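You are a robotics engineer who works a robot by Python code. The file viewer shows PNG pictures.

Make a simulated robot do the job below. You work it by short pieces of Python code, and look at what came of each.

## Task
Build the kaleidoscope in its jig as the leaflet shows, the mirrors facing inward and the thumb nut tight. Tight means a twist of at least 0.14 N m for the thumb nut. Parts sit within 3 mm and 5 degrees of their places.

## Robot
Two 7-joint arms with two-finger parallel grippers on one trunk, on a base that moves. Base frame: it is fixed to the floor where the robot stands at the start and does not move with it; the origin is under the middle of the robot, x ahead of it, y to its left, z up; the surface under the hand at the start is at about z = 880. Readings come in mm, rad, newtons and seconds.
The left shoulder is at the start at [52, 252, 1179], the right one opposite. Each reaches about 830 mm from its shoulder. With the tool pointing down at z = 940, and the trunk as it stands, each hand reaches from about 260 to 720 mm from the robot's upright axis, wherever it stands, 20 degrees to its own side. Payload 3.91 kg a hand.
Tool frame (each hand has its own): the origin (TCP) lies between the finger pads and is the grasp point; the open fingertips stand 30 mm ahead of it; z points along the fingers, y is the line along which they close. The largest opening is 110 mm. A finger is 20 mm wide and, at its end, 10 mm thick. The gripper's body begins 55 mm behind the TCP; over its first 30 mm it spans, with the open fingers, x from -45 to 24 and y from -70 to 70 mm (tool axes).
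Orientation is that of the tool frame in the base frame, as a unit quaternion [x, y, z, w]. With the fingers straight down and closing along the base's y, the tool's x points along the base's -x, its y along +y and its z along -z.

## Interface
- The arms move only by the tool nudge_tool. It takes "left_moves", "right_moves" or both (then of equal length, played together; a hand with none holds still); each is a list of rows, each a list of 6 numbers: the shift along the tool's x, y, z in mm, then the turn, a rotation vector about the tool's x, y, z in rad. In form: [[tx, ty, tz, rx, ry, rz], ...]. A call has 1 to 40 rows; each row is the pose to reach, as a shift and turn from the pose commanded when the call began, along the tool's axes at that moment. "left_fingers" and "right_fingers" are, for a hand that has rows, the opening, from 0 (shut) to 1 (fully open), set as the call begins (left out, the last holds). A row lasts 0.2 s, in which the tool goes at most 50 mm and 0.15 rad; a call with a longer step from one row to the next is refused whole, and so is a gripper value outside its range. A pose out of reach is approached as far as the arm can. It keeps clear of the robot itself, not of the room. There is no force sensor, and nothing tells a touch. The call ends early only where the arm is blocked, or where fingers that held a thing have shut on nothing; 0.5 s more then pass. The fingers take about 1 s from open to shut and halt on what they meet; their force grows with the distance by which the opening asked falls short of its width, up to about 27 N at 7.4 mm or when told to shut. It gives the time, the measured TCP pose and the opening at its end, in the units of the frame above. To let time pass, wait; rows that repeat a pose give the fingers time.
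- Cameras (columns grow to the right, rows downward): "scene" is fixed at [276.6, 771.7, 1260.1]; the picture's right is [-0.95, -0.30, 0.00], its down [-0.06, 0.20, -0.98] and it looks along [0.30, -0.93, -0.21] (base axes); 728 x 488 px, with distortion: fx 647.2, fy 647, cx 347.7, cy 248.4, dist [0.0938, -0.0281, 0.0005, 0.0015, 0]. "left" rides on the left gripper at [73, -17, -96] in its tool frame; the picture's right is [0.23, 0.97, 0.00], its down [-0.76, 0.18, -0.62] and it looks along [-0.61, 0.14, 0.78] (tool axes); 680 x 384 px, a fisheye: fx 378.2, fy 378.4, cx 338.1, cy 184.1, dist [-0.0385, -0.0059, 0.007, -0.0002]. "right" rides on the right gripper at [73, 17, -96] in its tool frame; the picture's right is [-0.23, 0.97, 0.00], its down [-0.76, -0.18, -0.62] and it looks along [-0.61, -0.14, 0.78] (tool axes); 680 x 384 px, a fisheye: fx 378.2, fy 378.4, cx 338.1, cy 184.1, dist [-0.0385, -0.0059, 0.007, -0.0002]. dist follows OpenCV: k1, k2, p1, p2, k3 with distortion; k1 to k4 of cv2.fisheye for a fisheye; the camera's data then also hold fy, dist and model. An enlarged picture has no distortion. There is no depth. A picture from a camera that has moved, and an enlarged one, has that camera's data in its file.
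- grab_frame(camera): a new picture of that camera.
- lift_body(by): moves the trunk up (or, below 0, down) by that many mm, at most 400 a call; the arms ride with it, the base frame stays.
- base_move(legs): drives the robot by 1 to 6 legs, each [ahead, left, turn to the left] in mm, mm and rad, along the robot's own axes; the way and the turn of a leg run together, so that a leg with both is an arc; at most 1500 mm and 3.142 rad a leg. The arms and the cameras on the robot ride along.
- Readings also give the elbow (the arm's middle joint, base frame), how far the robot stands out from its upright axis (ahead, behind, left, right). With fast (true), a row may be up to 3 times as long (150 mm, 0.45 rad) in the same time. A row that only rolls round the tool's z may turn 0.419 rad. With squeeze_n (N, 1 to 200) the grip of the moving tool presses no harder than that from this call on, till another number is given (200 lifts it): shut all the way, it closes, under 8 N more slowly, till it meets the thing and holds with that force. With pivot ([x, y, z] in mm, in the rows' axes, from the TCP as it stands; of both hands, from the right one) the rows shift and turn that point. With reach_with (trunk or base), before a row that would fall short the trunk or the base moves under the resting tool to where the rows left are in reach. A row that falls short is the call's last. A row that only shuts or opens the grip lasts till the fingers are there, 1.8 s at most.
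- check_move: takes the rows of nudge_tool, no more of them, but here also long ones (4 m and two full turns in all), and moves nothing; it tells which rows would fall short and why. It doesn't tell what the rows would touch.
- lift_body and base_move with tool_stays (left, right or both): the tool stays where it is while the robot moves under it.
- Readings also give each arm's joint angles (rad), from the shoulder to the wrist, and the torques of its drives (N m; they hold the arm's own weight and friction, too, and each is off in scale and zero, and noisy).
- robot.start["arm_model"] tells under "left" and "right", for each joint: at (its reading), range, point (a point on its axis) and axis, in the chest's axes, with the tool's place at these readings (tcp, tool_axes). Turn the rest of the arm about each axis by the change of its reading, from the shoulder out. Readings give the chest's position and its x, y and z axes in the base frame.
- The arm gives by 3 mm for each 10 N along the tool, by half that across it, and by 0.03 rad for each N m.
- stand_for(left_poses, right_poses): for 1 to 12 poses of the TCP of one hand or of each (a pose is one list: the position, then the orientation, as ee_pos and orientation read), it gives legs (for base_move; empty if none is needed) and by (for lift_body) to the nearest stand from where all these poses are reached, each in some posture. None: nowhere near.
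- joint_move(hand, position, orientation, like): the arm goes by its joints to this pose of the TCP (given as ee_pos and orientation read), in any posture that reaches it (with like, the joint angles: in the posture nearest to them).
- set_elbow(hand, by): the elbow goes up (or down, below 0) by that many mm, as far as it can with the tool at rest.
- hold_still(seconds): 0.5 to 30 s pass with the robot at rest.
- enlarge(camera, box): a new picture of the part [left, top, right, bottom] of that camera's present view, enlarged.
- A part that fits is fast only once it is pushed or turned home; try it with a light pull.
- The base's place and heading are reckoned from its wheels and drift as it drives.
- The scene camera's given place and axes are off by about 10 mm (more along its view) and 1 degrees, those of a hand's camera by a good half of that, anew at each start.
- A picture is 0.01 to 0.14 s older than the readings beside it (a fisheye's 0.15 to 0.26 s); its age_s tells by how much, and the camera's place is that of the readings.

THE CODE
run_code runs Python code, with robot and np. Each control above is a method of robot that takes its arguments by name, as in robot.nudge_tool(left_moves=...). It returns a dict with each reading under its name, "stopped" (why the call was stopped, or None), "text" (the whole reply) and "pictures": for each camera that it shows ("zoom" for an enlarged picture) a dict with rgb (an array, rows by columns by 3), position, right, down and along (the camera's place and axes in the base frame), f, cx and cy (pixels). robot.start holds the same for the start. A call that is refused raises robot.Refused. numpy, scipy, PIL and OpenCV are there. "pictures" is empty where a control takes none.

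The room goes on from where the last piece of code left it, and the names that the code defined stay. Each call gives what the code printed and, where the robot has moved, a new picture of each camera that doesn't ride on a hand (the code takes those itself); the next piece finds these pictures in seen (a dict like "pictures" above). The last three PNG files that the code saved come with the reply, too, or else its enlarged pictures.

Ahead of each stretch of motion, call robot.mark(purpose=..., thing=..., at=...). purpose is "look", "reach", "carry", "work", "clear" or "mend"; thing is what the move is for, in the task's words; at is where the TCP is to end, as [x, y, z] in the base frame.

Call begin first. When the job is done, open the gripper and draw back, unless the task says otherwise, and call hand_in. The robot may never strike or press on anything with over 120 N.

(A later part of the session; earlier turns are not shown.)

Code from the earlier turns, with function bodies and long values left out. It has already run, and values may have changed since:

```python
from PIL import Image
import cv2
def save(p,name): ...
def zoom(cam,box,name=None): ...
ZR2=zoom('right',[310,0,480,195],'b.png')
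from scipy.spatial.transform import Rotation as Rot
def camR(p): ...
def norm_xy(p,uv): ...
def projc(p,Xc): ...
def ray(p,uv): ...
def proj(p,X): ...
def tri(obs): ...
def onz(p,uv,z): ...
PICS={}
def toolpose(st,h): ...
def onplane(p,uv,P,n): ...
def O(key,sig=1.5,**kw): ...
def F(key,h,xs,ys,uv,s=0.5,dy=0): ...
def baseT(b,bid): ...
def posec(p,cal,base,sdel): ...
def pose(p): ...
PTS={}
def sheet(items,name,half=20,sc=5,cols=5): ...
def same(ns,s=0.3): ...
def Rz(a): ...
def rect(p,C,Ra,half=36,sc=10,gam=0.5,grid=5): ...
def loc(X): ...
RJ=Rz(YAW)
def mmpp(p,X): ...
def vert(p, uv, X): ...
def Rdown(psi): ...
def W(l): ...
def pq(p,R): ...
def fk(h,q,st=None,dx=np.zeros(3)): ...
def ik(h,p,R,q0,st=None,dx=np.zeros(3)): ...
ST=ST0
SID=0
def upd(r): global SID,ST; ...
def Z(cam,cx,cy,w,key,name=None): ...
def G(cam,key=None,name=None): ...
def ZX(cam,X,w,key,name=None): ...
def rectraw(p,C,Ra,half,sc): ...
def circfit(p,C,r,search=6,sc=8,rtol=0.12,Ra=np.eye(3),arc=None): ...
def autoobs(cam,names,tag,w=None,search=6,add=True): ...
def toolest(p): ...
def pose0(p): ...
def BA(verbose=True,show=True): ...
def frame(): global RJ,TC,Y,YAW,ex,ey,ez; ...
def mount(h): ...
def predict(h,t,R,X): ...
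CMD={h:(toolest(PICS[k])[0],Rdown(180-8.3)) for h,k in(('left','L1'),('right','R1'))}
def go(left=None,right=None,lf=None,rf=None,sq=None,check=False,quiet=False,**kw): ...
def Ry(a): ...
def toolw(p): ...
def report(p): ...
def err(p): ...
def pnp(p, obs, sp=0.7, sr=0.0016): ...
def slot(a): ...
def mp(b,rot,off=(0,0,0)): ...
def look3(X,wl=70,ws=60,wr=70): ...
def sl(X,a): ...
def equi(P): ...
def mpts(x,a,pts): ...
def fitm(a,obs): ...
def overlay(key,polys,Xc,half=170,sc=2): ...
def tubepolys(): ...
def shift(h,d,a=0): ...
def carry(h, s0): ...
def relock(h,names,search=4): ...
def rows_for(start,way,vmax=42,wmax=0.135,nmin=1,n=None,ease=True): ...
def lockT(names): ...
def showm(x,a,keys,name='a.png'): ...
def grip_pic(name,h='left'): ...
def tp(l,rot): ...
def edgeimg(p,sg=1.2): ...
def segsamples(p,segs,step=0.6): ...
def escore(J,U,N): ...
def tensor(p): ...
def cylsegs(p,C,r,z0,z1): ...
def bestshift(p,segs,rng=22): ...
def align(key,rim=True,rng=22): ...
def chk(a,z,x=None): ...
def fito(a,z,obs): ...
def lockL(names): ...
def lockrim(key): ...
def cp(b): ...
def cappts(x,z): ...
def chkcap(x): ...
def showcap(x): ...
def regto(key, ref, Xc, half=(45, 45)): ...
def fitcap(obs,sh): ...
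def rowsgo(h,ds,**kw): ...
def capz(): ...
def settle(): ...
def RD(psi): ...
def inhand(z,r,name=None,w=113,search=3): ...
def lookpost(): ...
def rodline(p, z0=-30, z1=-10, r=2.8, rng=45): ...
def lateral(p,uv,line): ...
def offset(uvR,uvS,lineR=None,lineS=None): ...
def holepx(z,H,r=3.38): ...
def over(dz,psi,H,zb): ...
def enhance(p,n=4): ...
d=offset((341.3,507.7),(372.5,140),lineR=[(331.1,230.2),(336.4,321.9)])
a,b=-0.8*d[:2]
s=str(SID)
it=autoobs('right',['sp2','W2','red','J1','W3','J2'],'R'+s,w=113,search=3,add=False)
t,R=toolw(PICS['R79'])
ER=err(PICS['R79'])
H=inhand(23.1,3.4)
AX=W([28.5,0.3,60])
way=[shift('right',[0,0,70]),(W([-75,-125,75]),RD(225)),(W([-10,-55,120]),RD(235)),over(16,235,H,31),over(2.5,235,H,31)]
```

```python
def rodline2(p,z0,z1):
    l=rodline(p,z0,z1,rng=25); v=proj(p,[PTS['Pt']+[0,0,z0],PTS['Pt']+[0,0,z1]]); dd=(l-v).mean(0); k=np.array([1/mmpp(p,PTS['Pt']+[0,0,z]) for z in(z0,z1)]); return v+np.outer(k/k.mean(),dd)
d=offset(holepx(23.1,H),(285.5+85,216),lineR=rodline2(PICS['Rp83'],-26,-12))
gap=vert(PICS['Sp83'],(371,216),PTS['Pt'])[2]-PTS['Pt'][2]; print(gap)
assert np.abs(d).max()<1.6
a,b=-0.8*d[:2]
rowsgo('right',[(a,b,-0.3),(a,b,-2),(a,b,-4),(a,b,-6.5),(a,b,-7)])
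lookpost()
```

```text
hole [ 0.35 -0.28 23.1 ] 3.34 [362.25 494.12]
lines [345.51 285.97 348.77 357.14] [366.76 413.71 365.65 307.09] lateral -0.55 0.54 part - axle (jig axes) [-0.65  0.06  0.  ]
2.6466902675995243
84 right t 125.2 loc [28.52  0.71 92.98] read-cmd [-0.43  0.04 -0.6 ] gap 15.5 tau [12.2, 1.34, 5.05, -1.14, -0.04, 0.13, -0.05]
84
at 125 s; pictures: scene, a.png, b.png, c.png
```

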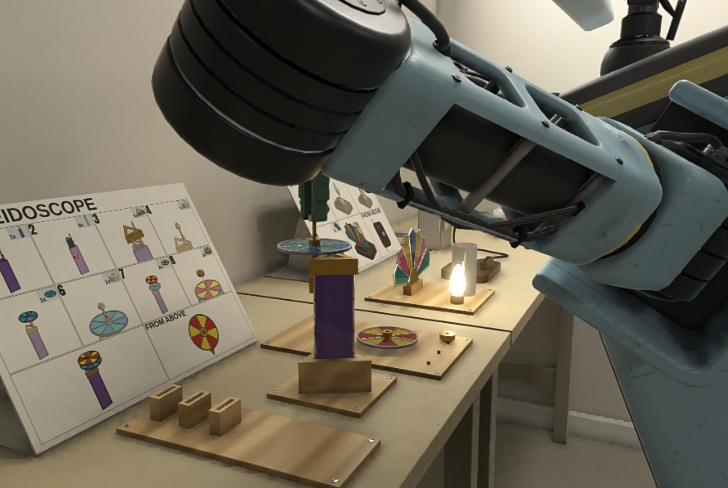

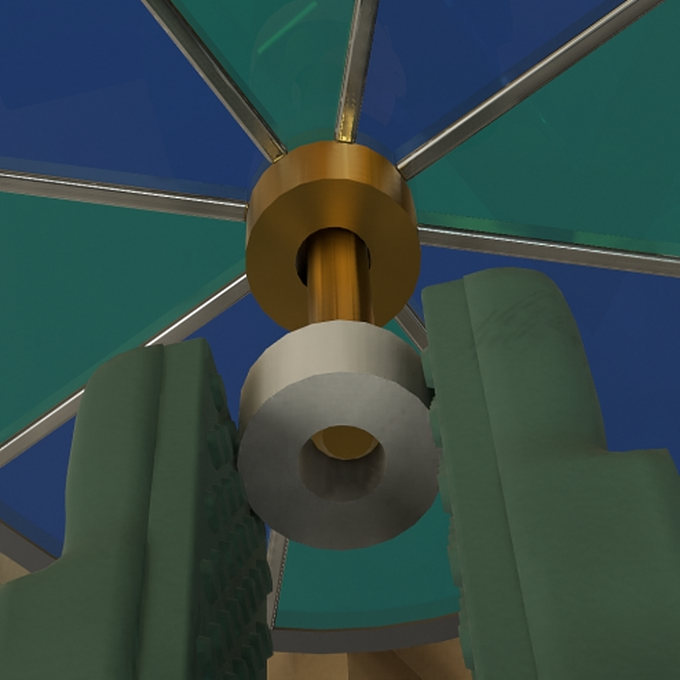

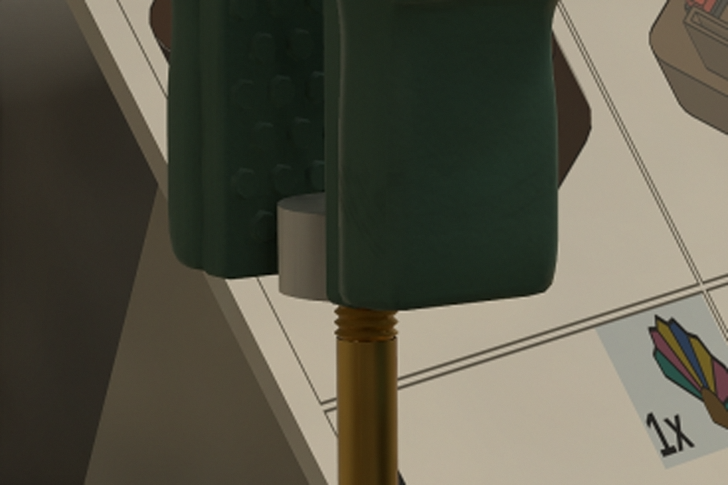

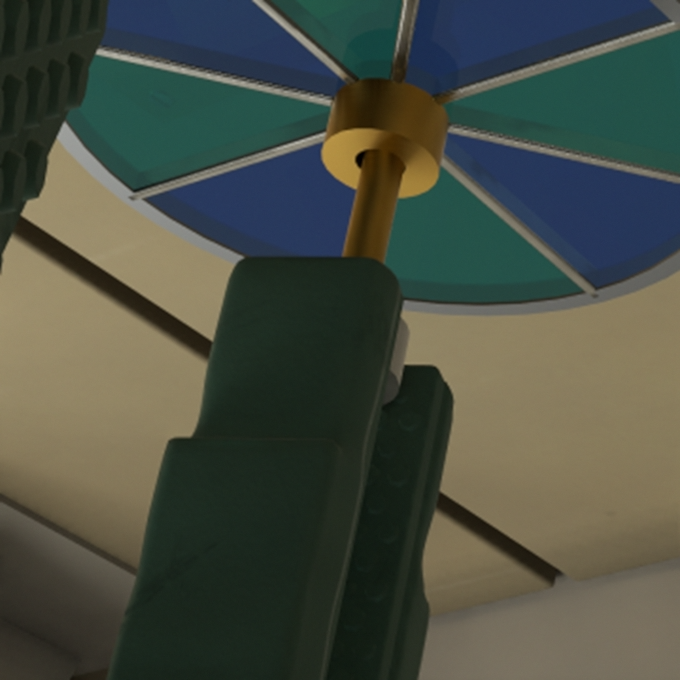

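```python
go(right=[shift('right',[-0.1,-0.1,-25.0])],vmax=11,nmin=4)
AX=CMD['right'][0]+Rdown(235)@[H[0],H[1],0]; print(loc(AX))
robot.mark(purpose='clear',thing='second spacer',at=W([29,0,108]).round().tolist())
go(right=[CMD['right']],rf=27)
robot.mark(purpose='reach',thing='red and yellow wheel',at=(PTS['red']+[0,0,23]).round().tolist())
ER=RJ@np.array([-0.5,-1.7,-0.3])
way=[shift('right',[0,0,42]),(W([15,-90,112]),RD(235)),(W([-4,-180,50]),RD(235)),(PTS['red']+[0,0,100]-ER,RD(235)),(PTS['red']+[0,0,40]-ER,RD(235))]
go(right=way,vmax=36); settle()
s=str(SID); G('right','R'+s); ZX('right',PTS['red']+[0,0,5],130,'Rs'+s,'a.png'); ZX('scene',PTS['red']+[0,0,8],70,'S'+s,'b.png'); ZX('scene',PTS['Ps']+[0,0,20],110,'St'+s,'c.png')
it=autoobs('right',['red','W2','J1','W3','W4','J2'],'R'+s,w=113,search=3,add=False); print(s)
```

```text
85 right t 126.2 loc [28.89 -0.45 66.68] read-cmd [ 0.05 -1.02 -1.9 ] [-0.26  0.01 -0.08] gap 15.5 
   q [2.21, 0.103, -1.491, 1.426, 1.801, -1.709, 0.246] tau [11.86, 0.13, 4.73, -0.98, -0.15, 0.1, 0.02] chest [142.8, -13.3, 1188.7]
[28.92  0.15 68.58]
86 right t 126.8 loc [28.88 -0.35 66.38] read-cmd [ 0.03 -0.92 -2.2 ] [-0.26  0.01 -0.08] gap 27.2 
   q [2.21, 0.103, -1.491, 1.426, 1.799, -1.709, 0.248] tau [12.14, 0.71, 4.99, -0.9, 0.06, 0.06, -0.06] chest [142.8, -13.4, 1188.7]
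87 right t 129.9 loc [  -5.42 -184.33 -107.22] read-cmd [-1.03 -1.59  0.29] [-0.17  0.08 -0.23] gap 27.2 
   q [1.92, 0.686, -1.644, 1.993, 1.496, -1.492, 0.209] tau [10.47, -1.15, 4.93, 0.76, -0.01, 0.11, -0.08] chest [143.0, -12.5, 1186.3]
R88_red [-0.46 -0.02] 3.41 0.46
R88_W2 [-0.42  0.66] 3.16 0.45
R88_J1 [-0.27  0.27] 3.15 0.45
R88_W3 [-2.78  0.71] 3.27 0.07
R88_W4 [-1.04 -0.06] 3.82 0.33
R88_J2 [ 2.71 -1.86] 3.38 0.1
88
at 130 s; pictures: scene, a.png, b.png, c.png
```

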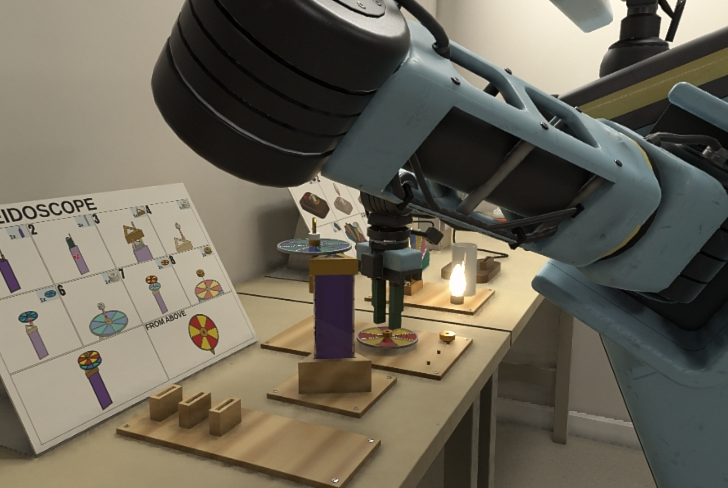

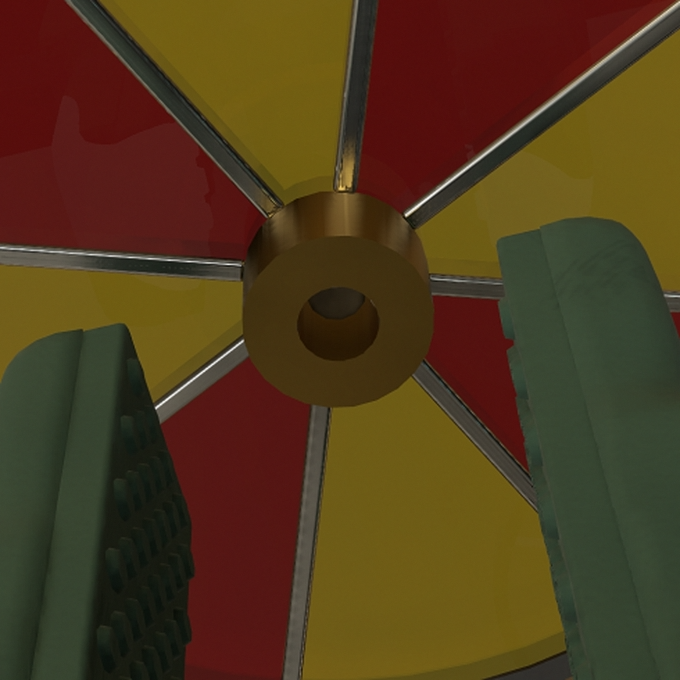

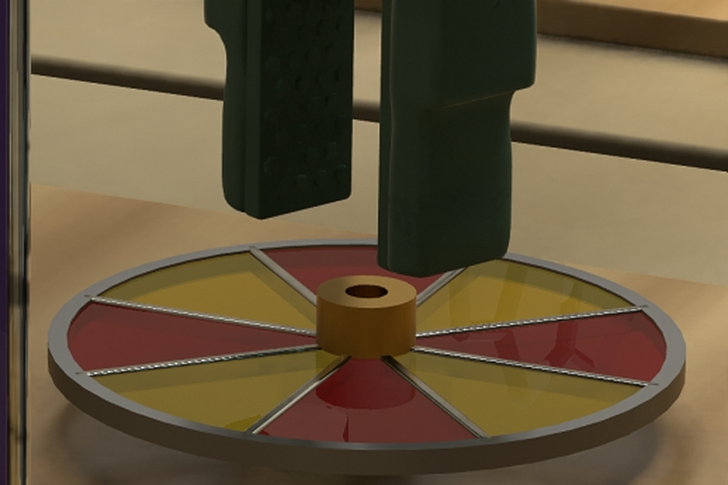

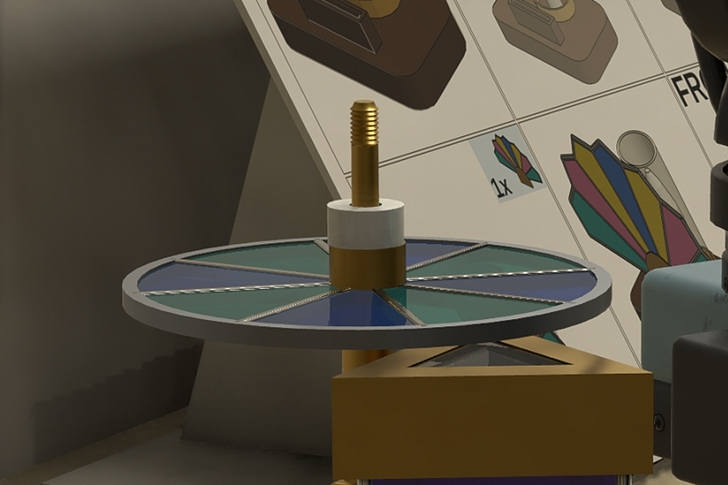

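```python
pnp(PICS['R88'],[(k,PTS[k.split('_')[1]],uv_) for k,_,uv_,_ in it if k.split('_')[1] in('red','W2','J1','W4')]); report(PICS['R88'])
t,R=toolw(PICS['R88']); print(proj(PICS['S88'],t+R@[-10,-14.4,30]),(261,220),(PTS['red']-t)@R)
ER=err(PICS['R88']); assert np.abs(ER).max()<2.5
go(right=[(PTS['red']+[0,0,33]-ER,RD(235)),(PTS['red']+[0,0,23.1]-ER,RD(235))],n=4)
go(right=[CMD['right']],rf=0,sq=16,nmin=3)
assert 13.5<ST['right_finger_gap']<16.5
H=inhand(23.1,3.4)
robot.mark(purpose='carry',thing='red and yellow wheel',at=(PTS['Ps']+[0,0,63]).round().tolist())
AX=W([28.7,0.35,60])
go(right=[shift('right',[0,0,14])],n=3,ease=False)
H=inhand(23.1,3.4); assert 13.5<ST['right_finger_gap']<16.5
way=[shift('right',[0,0,70]),(W([0,-165,90]),RD(235)),(W([15,-80,122]),RD(235)),over(16,235,H,35.1),over(2.5,235,H,35.1)]
go(right=way,vmax=26); settle(); lookpost(); s=str(SID); ZX('scene',PTS['Pt'],100,'Sw'+s,'c.png')
p=PICS['Rp'+s]; e=enhance(p); t=np.dstack([e]*3)
for A_,B_ in cylsegs(p,PTS['Pt'],2.8,PTS['Pt'][2]-21,PTS['Pt'][2]-10)+cylsegs(p,PTS['Pt'],7.95,PTS['Pt'][2]-29,PTS['Pt'][2]-21.5):
    for q in proj(p,np.linspace(A_,B_,3)): cv2.circle(t,(int(round(q[0])),int(round(q[1]))),1,(255,0,0),-1)
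Image.fromarray(t).save('a.png'); print(holepx(23.1,H),proj(p,[PTS['Pt']+[0,0,z] for z in(-30,-15,14.5)]))
```

```text
pnp [ 0.35  0.05 -0.03] [-0.05 -0.07  0.06] res [ 0.12  0.37 -0.49 -0.86  0.18 -0.06 -0.11  0.16]
right seen [  -4.77 -184.4  -107.5 ] seen-cmd [-0.37 -1.66  0.01] [-0.31 -0.03 -0.08]
[[257.97 219.14]] (261, 220) [ 0.15  0.35 40.31]
89 right t 131.5 loc [  -4.97 -183.96 -125.82] read-cmd [-0.45 -1.18 -1.1 ] [-0.24  0.17 -0.23] gap 27.2 
   q [1.887, 0.682, -1.66, 1.984, 1.459, -1.47, 0.209] tau [10.81, -1.14, 4.88, 1.09, -0.06, 0.12, -0.06] chest [143.0, -12.5, 1186.3]
90 right t 132.9 loc [  -4.97 -183.96 -125.72] read-cmd [-0.45 -1.18 -1.  ] [-0.24  0.17 -0.23] gap 14.4 
   q [1.887, 0.682, -1.66, 1.984, 1.459, -1.47, 0.208] tau [10.48, -0.62, 4.9, 1.25, 0.06, 0.04, -0.07] chest [143.0, -12.5, 1186.3]
hole in tool [-0.03 -0.29 23.1 ] r 3.41 0.49 [329.47 353.67]
91 right t 133.8 loc [  -5.1  -184.49 -110.92] read-cmd [-0.57 -1.71 -0.2 ] [-0.24  0.17 -0.23] gap 14.4 
   q [1.93, 0.684, -1.663, 1.995, 1.497, -1.477, 0.213] tau [10.95, -0.42, 5.29, 0.58, 0.11, 0.06, -0.11] chest [145.4, -12.7, 1186.3]
hole in tool [-0.03 -0.3  23.1 ] r 3.41 0.42 [329.46 353.73]
92 right t 137.9 loc [ 28.9    0.16 103.28] read-cmd [ 0.48 -0.3  -1.4 ] [-0.33  0.1  -0.23] gap 14.4 
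   q [2.264, 0.089, -1.463, 1.372, 1.845, -1.758, 0.225] tau [12.11, 1.55, 5.01, -1.01, -0.06, 0.15, -0.02] chest [142.6, -14.0, 1188.5]
93
hole [-0.07 -0.25 23.1 ] 3.42 [331.42 529.22]
[331.42 529.22] [[326.92 277.26]
 [331.46 347.16]
 [342.58 518.24]]
at 138 s; pictures: scene, b.png, c.png, a.png
```

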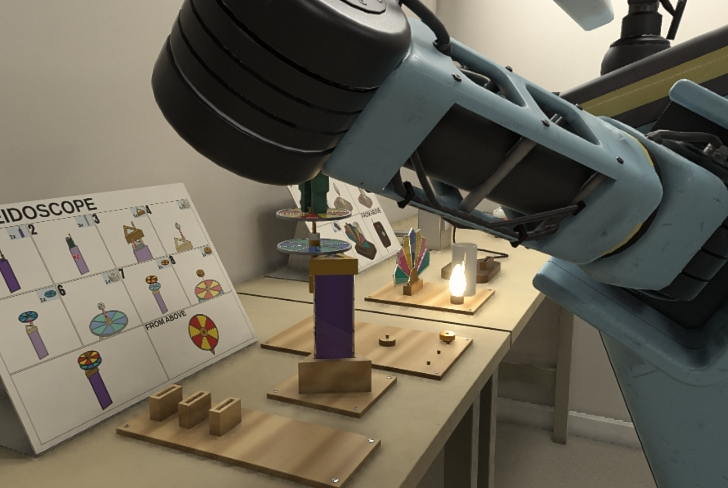

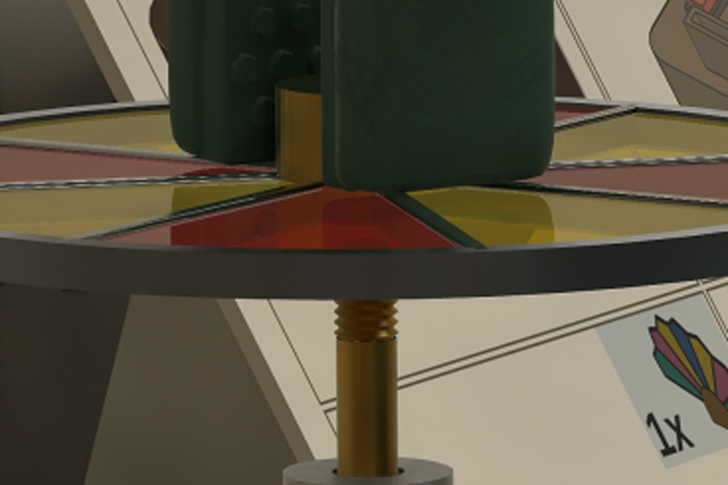

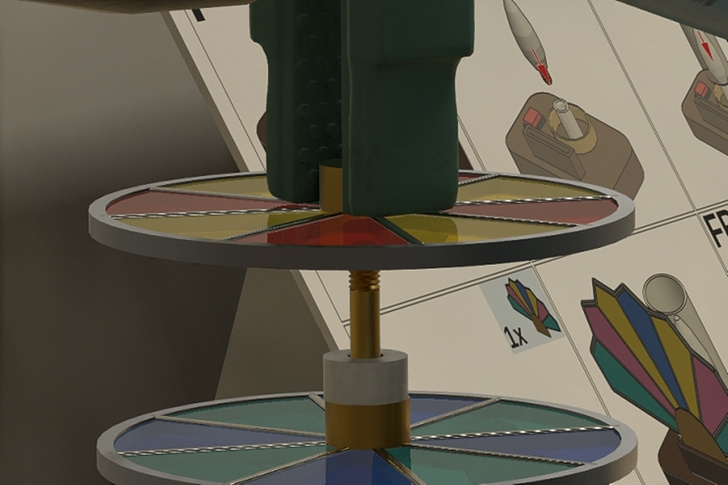

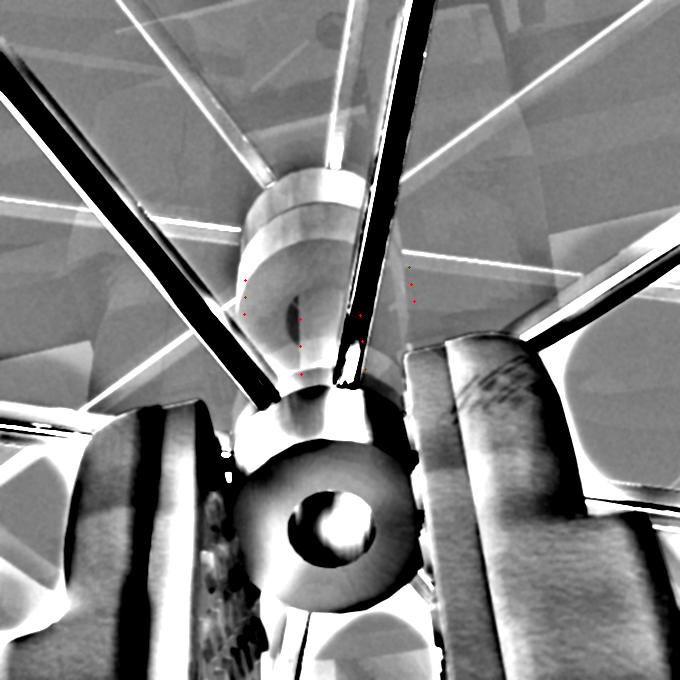

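```python
d=offset((331.4,529.2),(361,140),lineR=[(325.9,277.3),(330.4,347.2)])
print('hub top above tip',vert(PICS['Sp93'],(361,85),PTS['Pt'])[2]-PTS['Pt'][2])
a,b=-0.8*d[:2]
rowsgo('right',[(a,b,-0.3),(a,b,-2),(a,b,-4),(a,b,-7),(a,b,-7.5)])
lookpost(); ZX('scene',PTS['Pt'],100,'Sw'+str(SID),'c.png');
```

```text
lines [325.9 277.3 330.4 347.2] [366.65 413.71 365.54 307.09] lateral 0.83 -0.26 part - axle (jig axes) [ 0.61 -0.57  0.  ]
hub top above tip 14.918705442204782
94 right t 139.4 loc [27.45  0.45 96.78] read-cmd [-0.49 -0.46 -0.4 ] gap 14.4 tau [12.62, 0.85, 5.15, -0.95, -0.02, 0.13, -0.12]
94
at 139 s; pictures: scene, a.png, b.png, c.png
```

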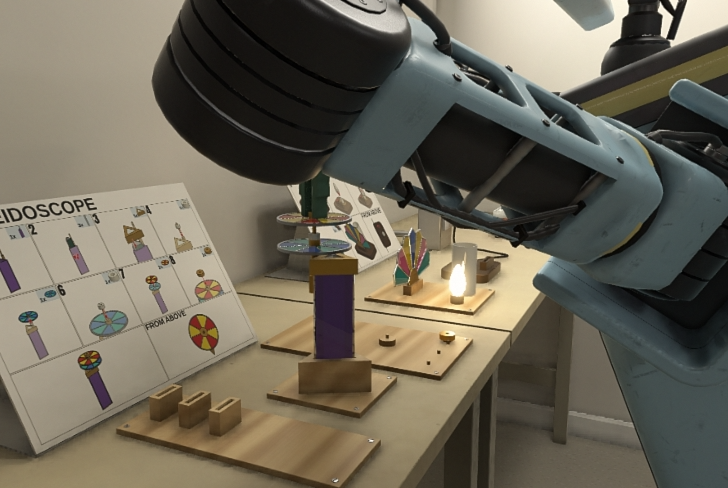

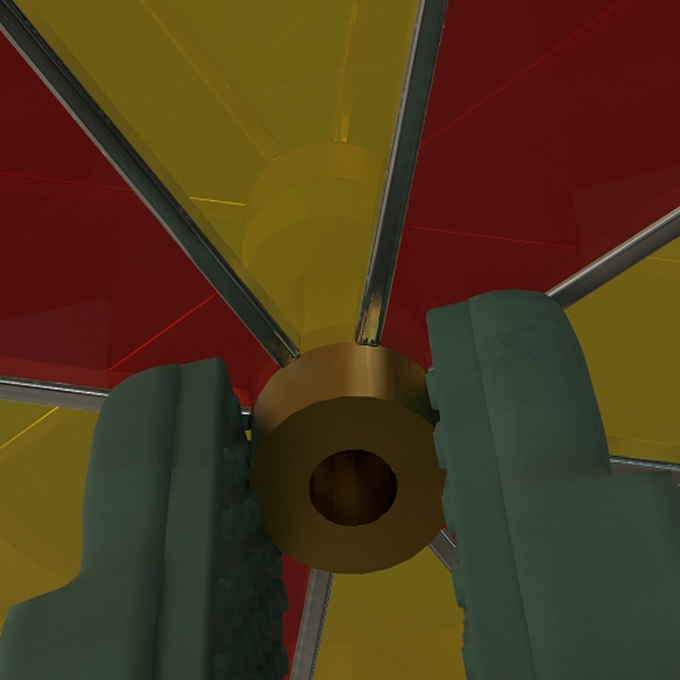

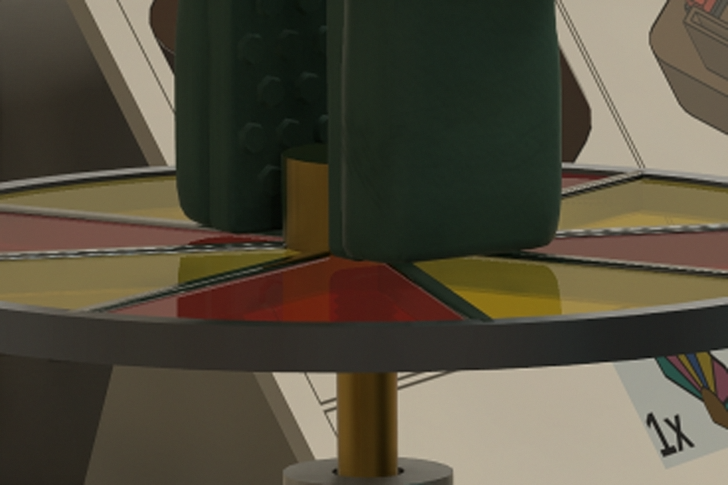

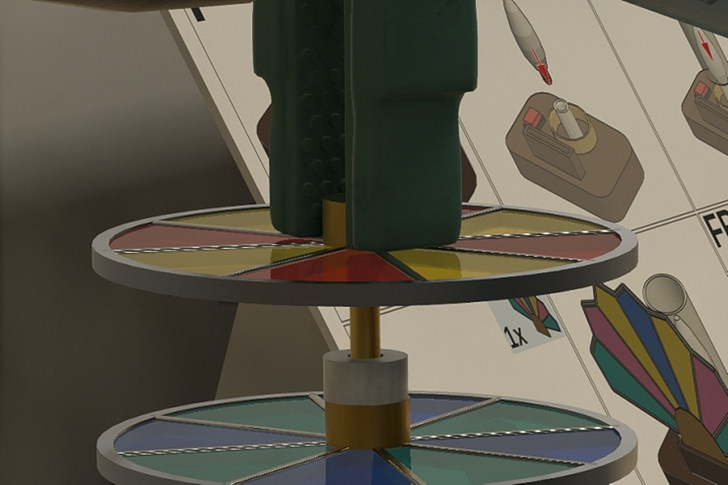

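```python
go(right=[shift('right',[0.3,-0.15,-4]),shift('right',[0.3,-0.15,-17.5])],vmax=8,nmin=4)
AX=CMD['right'][0]+Rdown(235)@[H[0],H[1],0]; print(loc(AX))
s=str(SID); ZX('scene',PTS['Pt']-[0,0,15],100,'Sw'+s,'c.png'); G('right','R'+s); ZX('right',PTS['Pt']-[0,0,12],130,'Rp'+s,'a.png')
ZX('scene',PTS['nut']-[0,0,5],36,'Snut')
Image.fromarray(np.hstack([rect(ZR2,PTS['nut'],np.eye(3),half=20,sc=12,gam=1),PICS['Snut']['rgb'][:480]])).save('b.png'); print(PTS['nut'],1/mmpp(PICS['Snut'],PTS['nut']))
```

```text
95 right t 140.3 loc [29.44 -0.07 78.68] read-cmd [ 1.21 -0.83 -1.  ] [-0.17  0.08 -0.08] gap 14.4 
   q [2.222, 0.098, -1.478, 1.41, 1.812, -1.724, 0.241] tau [12.81, 1.23, 5.14, -1.24, 0.03, 0.07, -0.08] chest [142.6, -14.1, 1188.5]
[28.51  0.66 79.68]
[ 429.35 -267.05  900.13] 9.334650578459101
at 140 s; pictures: scene, c.png, a.png, b.png
```

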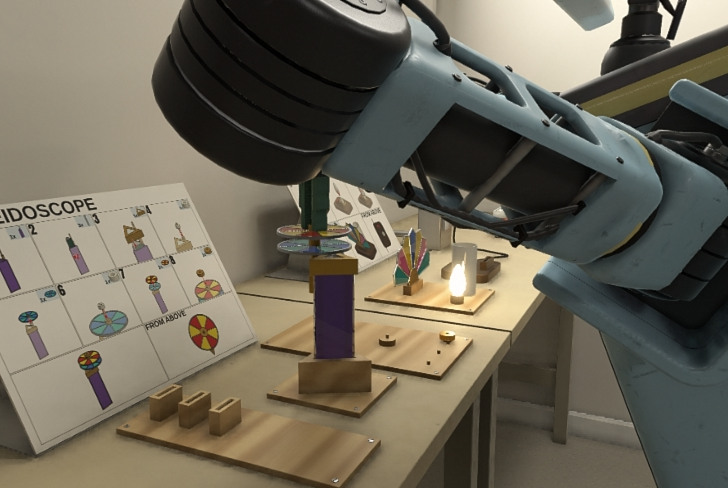

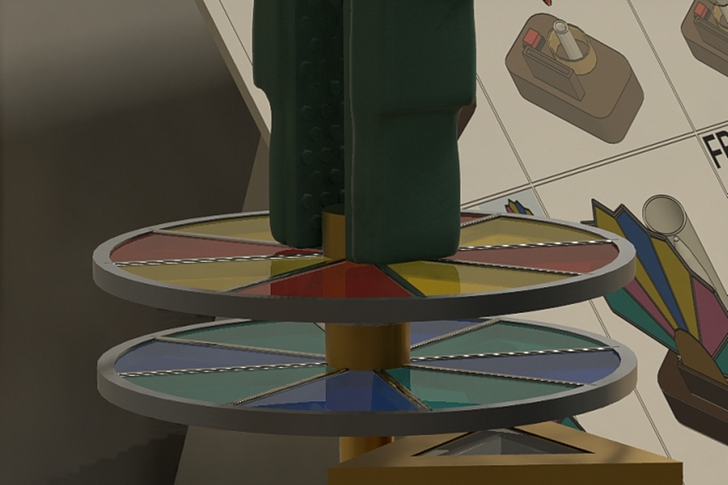

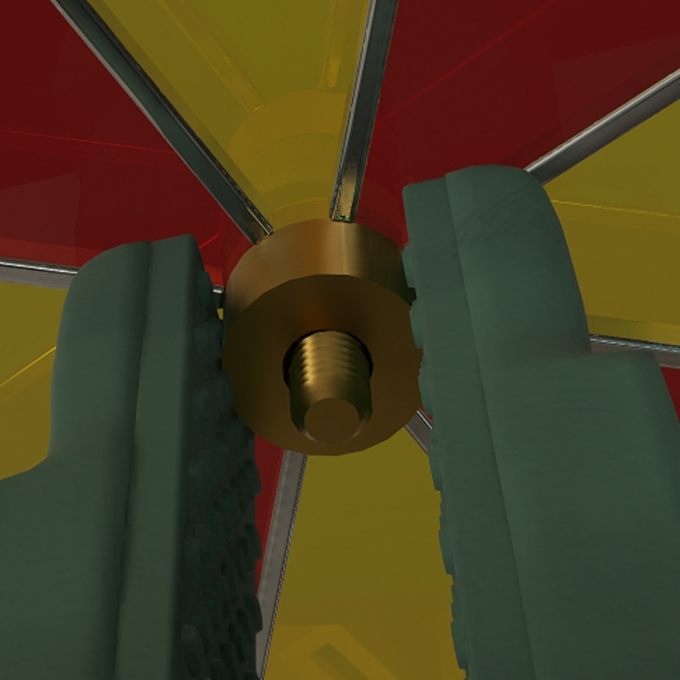

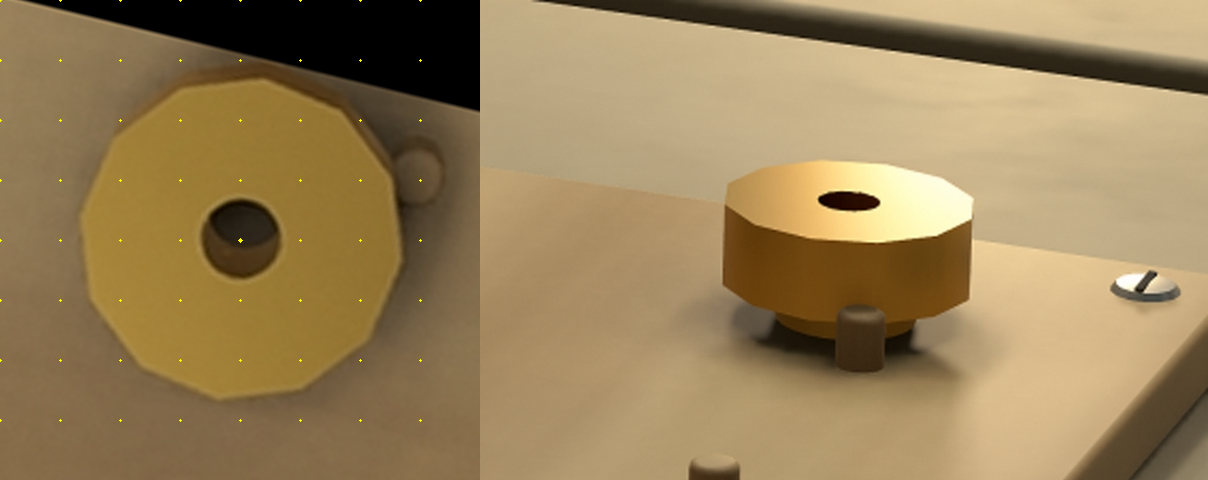

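```python
robot.mark(purpose='clear',thing='red and yellow wheel',at=W([29,0,108]).round().tolist())
go(right=[CMD['right']],rf=38)
robot.mark(purpose='reach',thing='thumb nut',at=(PTS['nut']+[0,0,21]).round().tolist())
ER=RJ@np.array([-0.4,-1.7,-0.2])
way=[shift('right',[0,0,30]),(W([0,-90,110]),RD(245)),(W([-75,-220,40]),RD(270)),(PTS['nut']+[0,0,100]-ER,RD(276.7)),(PTS['nut']+[0,0,39]-ER,RD(276.7))]
go(right=way,vmax=36,check=True)
r=go(right=way,vmax=36); print(r['right_elbow']); settle()
s=str(SID); G('right','R'+s); ZX('right',PTS['nut']+[0,0,5],150,'Rs'+s,'a.png'); ZX('scene',PTS['nut']+[0,0,8],70,'S'+s,'b.png'); ZX('scene',PTS['Ps']+[0,0,20],110,'St'+s,'c.png')
it=autoobs('right',['nut','W1','W2','J1','W4','W3'],'R'+s,w=113,search=3,add=False); print(s)
```

```text
96 right t 141.1 loc [29.55 -0.15 78.78] read-cmd [ 1.32 -0.91 -0.9 ] [-0.17  0.08 -0.08] gap 37.7 
   q [2.222, 0.098, -1.478, 1.41, 1.812, -1.724, 0.241] tau [12.1, 0.24, 4.99, -1.01, 0.05, 0.03, -0.05] chest [142.6, -14.1, 1188.5]
16 every row is in reach
97 right t 144.6 loc [ -89.22 -245.17 -116.22] read-cmd [-0.82 -3.32  1.37] [-0.27  0.23 -0.05] gap 37.7 
   q [1.822, 0.956, -1.597, 2.337, 1.414, -1.527, -0.443] tau [8.13, -0.01, 4.01, 1.31, -0.04, 0.12, -0.09] chest [142.7, -13.9, 1186.1]
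[302.1, -549.8, 1149.9]
R98_nut [-0.5   0.19] 3.31 0.52
R98_W1 [-0.5 -0. ] 3.72 0.38
R98_W2 [1.35 2.77] 3.83 0.08
R98_J1 [ 0.04 -0.65] 3.9 0.07
W4 out
R98_W3 [-2.37 -0.46] 3.17 0.36
98
at 145 s; pictures: scene, a.png, b.png, c.png
```

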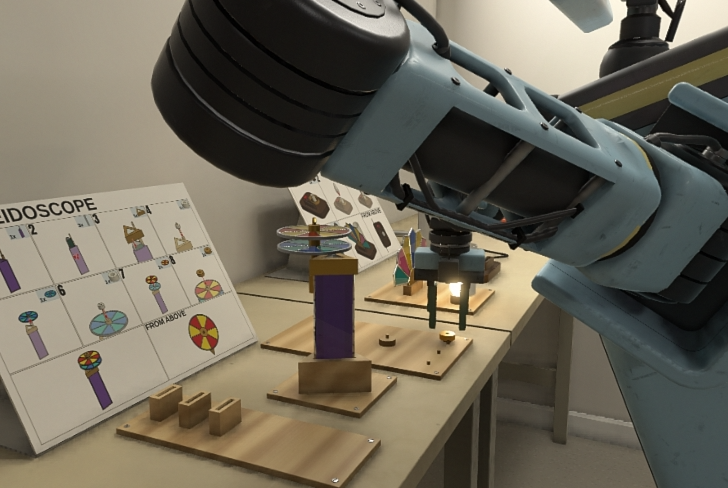

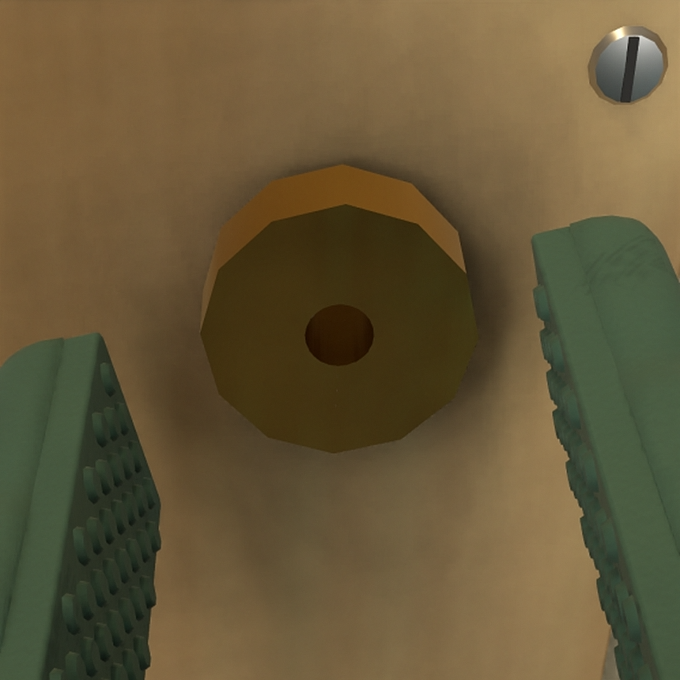

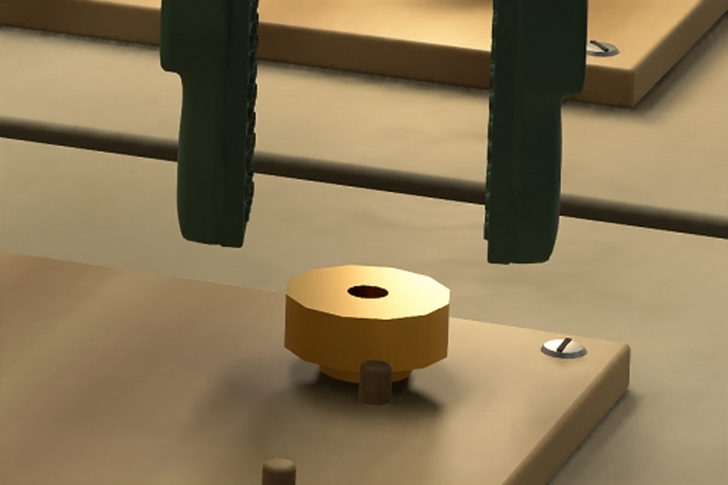

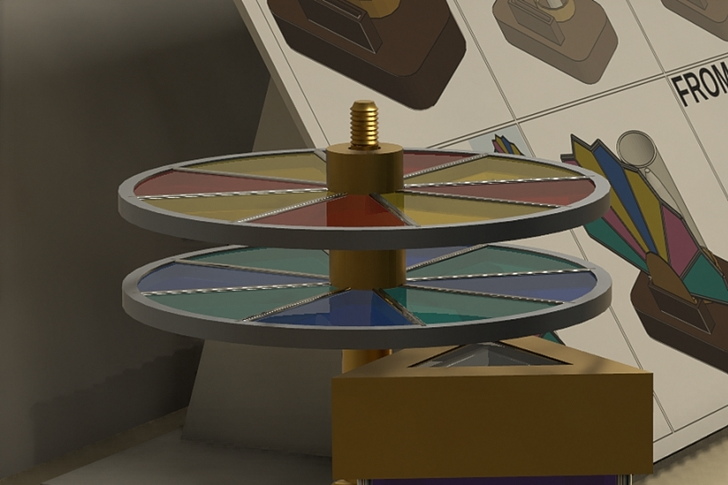

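```python
print('red hub top',vert(PICS['St98'],(365,148),PTS['Pt'])[2]-PTS['Pt'][2])
pnp(PICS['R98'],[(k,PTS[k.split('_')[1]],uv_) for k,_,uv_,_ in it if k.split('_')[1] in('nut','W1','W3')]); report(PICS['R98'])
t,R=toolw(PICS['R98']); print(proj(PICS['S98'],[t+R@[-10,-19.65,30],t+R@[-10,19.65,30]]),(242,248),(487,262),(PTS['nut']-t)@R)
for uv in [(200,333),(479,335),(346,204),(334,453)]:
    v=(onz(PICS['Rs98'],uv,PTS['nut'][2])-PTS['nut'])@R; print(np.hypot(*v[:2]),np.degrees(np.arctan2(v[1],v[0]))%30)
ER=err(PICS['R98']); assert np.abs(ER).max()<3.2
go(right=[(PTS['nut']+[0,0,32]-ER,RD(276.7)),(PTS['nut']+[0,0,20.5]-ER,RD(276.7))],n=4)
go(right=[CMD['right']],rf=0,sq=16,nmin=3)
assert 23.5<ST['right_finger_gap']<27.5
H=inhand(20.5,3.3,'a.png',w=150); ZX('scene',PTS['nut']+[0,0,8],70,'S'+str(SID),'b.png')
AX=W([28.6,0.45,60])
way=[shift('right',[0,0,60]),(W([-80,-230,40]),RD(310)),(W([-30,-130,115]),RD(360)),(W([20,-25,122]),RD(405)),over(14,410,H,33.5),over(2.5,410,H,33.5)]
go(right=way,vmax=32,check=True)
```

```text
red hub top -9.550703332929288
pnp [ 0.23 -0.26  0.19] [ 0.02 -0.09 -0.07] res [ 0.15 -0.85 -0.08  0.83 -0.53  0.37]
right seen [ -88.43 -244.29 -117.12] seen-cmd [-0.03 -2.45  0.46] [-0.22  0.09 -0.12]
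[[241.19 245.56]
 [488.09 261.38]] (242, 248) (487, 262) [-0.87  0.33 39.66]
13.479848483321277 14.312637571486547
13.58515878138064 14.15342632884078
13.398072934447324 15.148593714436162
13.634098328085384 14.573207839372998
99 right t 146.0 loc [ -88.99 -243.31 -134.32] read-cmd [-0.21 -2.22  2.43] [-0.27  0.23 -0.05] gap 37.7 
   q [1.782, 0.951, -1.62, 2.325, 1.36, -1.503, -0.445] tau [8.24, -0.15, 4.57, 1.61, -0.08, 0.1, -0.06] chest [142.8, -13.9, 1186.1]
100 right t 147.4 loc [ -88.99 -243.31 -134.32] read-cmd [-0.21 -2.22  2.43] [-0.27  0.23 -0.05] gap 25.4 
   q [1.782, 0.951, -1.618, 2.325, 1.36, -1.503, -0.445] tau [8.28, 0.14, 4.08, 1.52, 0.06, 0.1, -0.06] chest [142.8, -13.9, 1186.1]
hole in tool [ 0.08 -0.21 20.5 ] r 3.3 0.5 [333.81 354.26]
23 every row is in reach
at 147 s; pictures: scene, a.png, b.png
```

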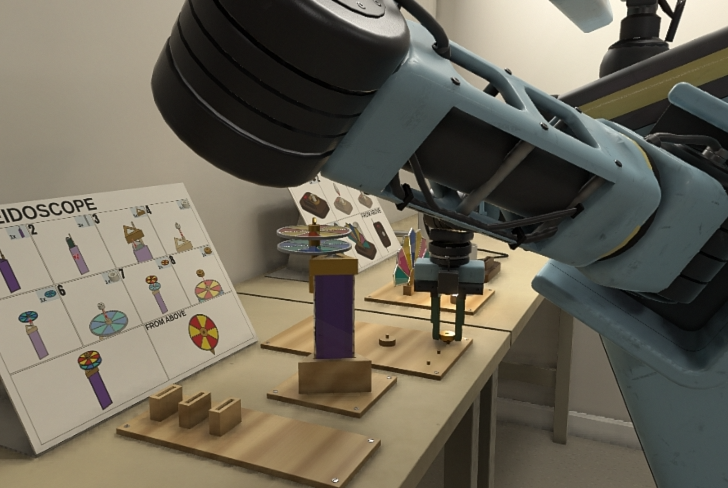

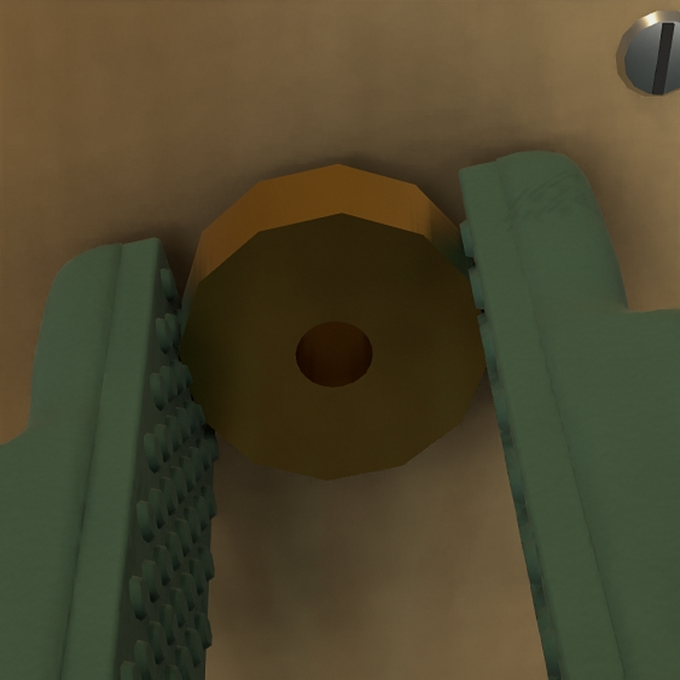

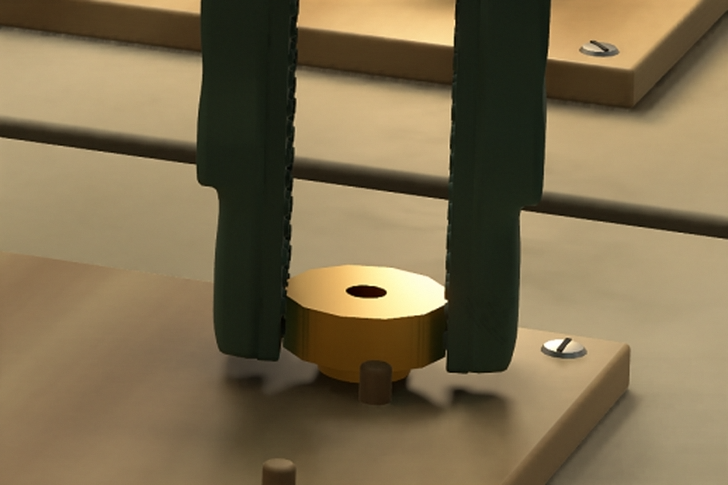

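```python
TILT=Rot.from_rotvec(-RJ@np.radians([-0.26,0.1,0])).as_matrix()
robot.mark(purpose='carry',thing='thumb nut',at=(PTS['Pt']+[0,0,32]).round().tolist())
Hc=np.array([H[0],0,0])
way=[shift('right',[0,0,60]),(W([-80,-230,40]),RD(310)),(W([-30,-130,115]),RD(360)),(W([20,-25,122]),RD(405)),over(14,410,Hc,33.5),over(2.5,410,Hc,33.5)]
r=go(right=way,vmax=32); print([l for l in r['text'].split('\n') if 'allow' in l]); settle(); lookpost()
```

```text
101 right t 152.5 loc [ 28.43   0.59 101.98] read-cmd [-0.13  0.21 -1.1 ] [-0.45 -0.03 -0.31] gap 25.4 
   q [2.225, 0.08, -1.401, 1.372, 1.796, -1.806, -2.813] tau [12.06, 0.8, 4.73, -0.65, -0.04, 0.11, -0.03] chest [142.6, -13.8, 1186.4]
["right joints allow a turn about the tool's z of: [6.283, -0.175]"]
102
at 153 s; pictures: scene, a.png, b.png, c.png
```

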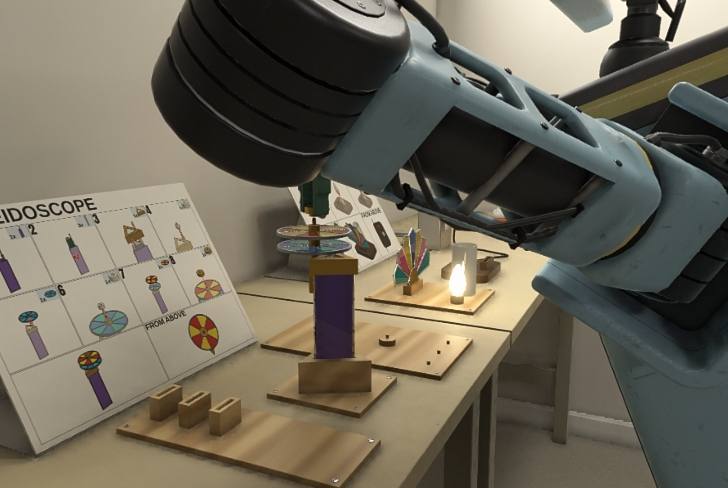

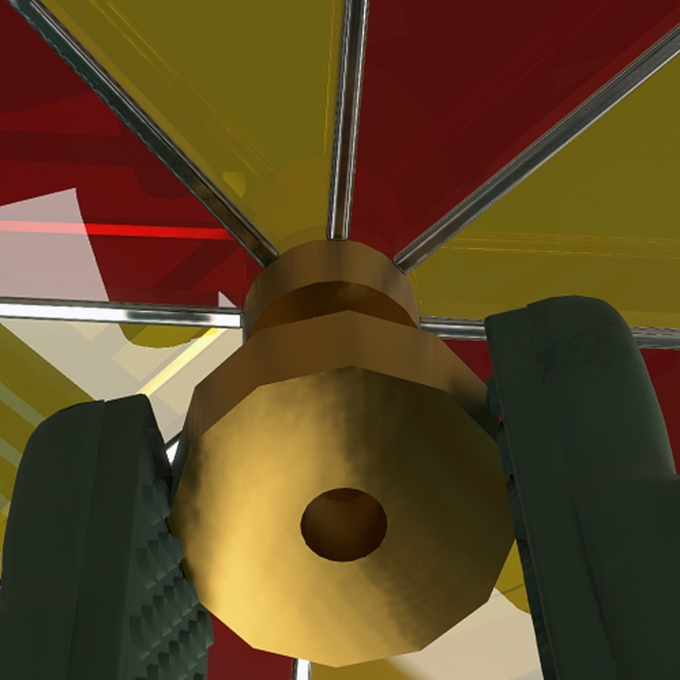

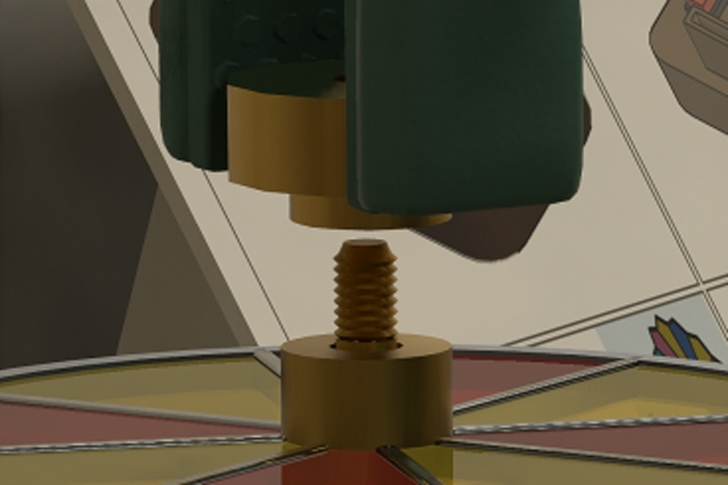

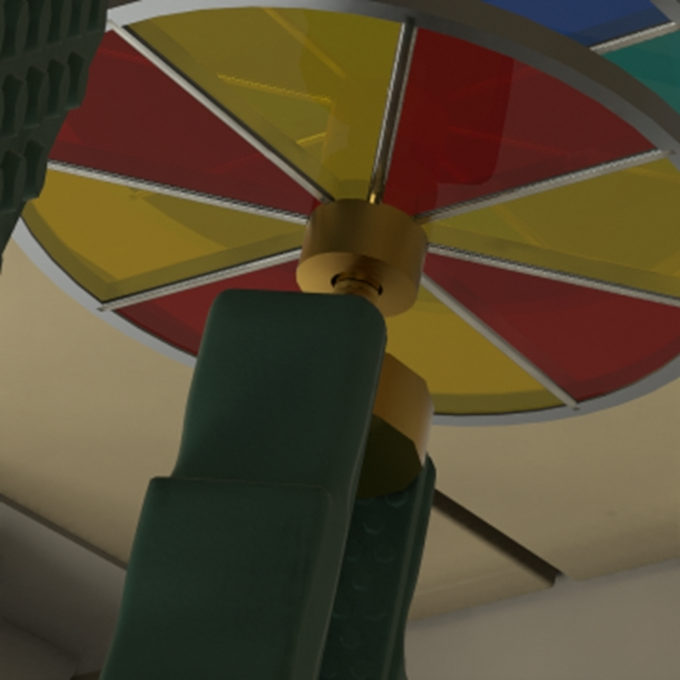

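```python
p=PICS['Rp102']; v=proj(p,[PTS['Pt']+[0,0,z] for z in(-17.5,0)]); print(v)
sh=331.5-(v[0,0]+(320-v[0,1])*(v[1,0]-v[0,0])/(v[1,1]-v[0,1]))
d=offset(holepx(20.5,H,3.3),(371.5,215),lineR=v+[[sh,0],[sh*1.1,0]],lineS=[(365.7,270),(366.3,330)])
assert np.abs(d).max()<1.6
a,b=-0.8*d[:2]
rowsgo('right',[(a,b,-0.3),(a,b,-2),(a,b,-4),(a,b,-6),(a,b,-6.5)])
print(ST['right_joint angles'])
lookpost()
```

```text
[[332.91 329.02]
 [339.67 424.1 ]]
hole [ 0.13 -0.21 20.5 ] 3.29 [343.52 524.92]
lines [332.14 329.02 338.83 424.1 ] [366.   300.   364.89 193.39] lateral 0.18 0.59 part - axle (jig axes) [-0.51 -0.31  0.  ]
103 right t 154.3 loc [29.2   0.91 95.78] read-cmd [ 0.23  0.27 -0.8 ] gap 25.4 tau [11.76, 0.28, 4.77, -1.34, -0.17, 0.09, -0.05]
[2.232, 0.084, -1.424, 1.379, 1.805, -1.785, -2.813]
103
at 154 s; pictures: scene, a.png, b.png, c.png
```

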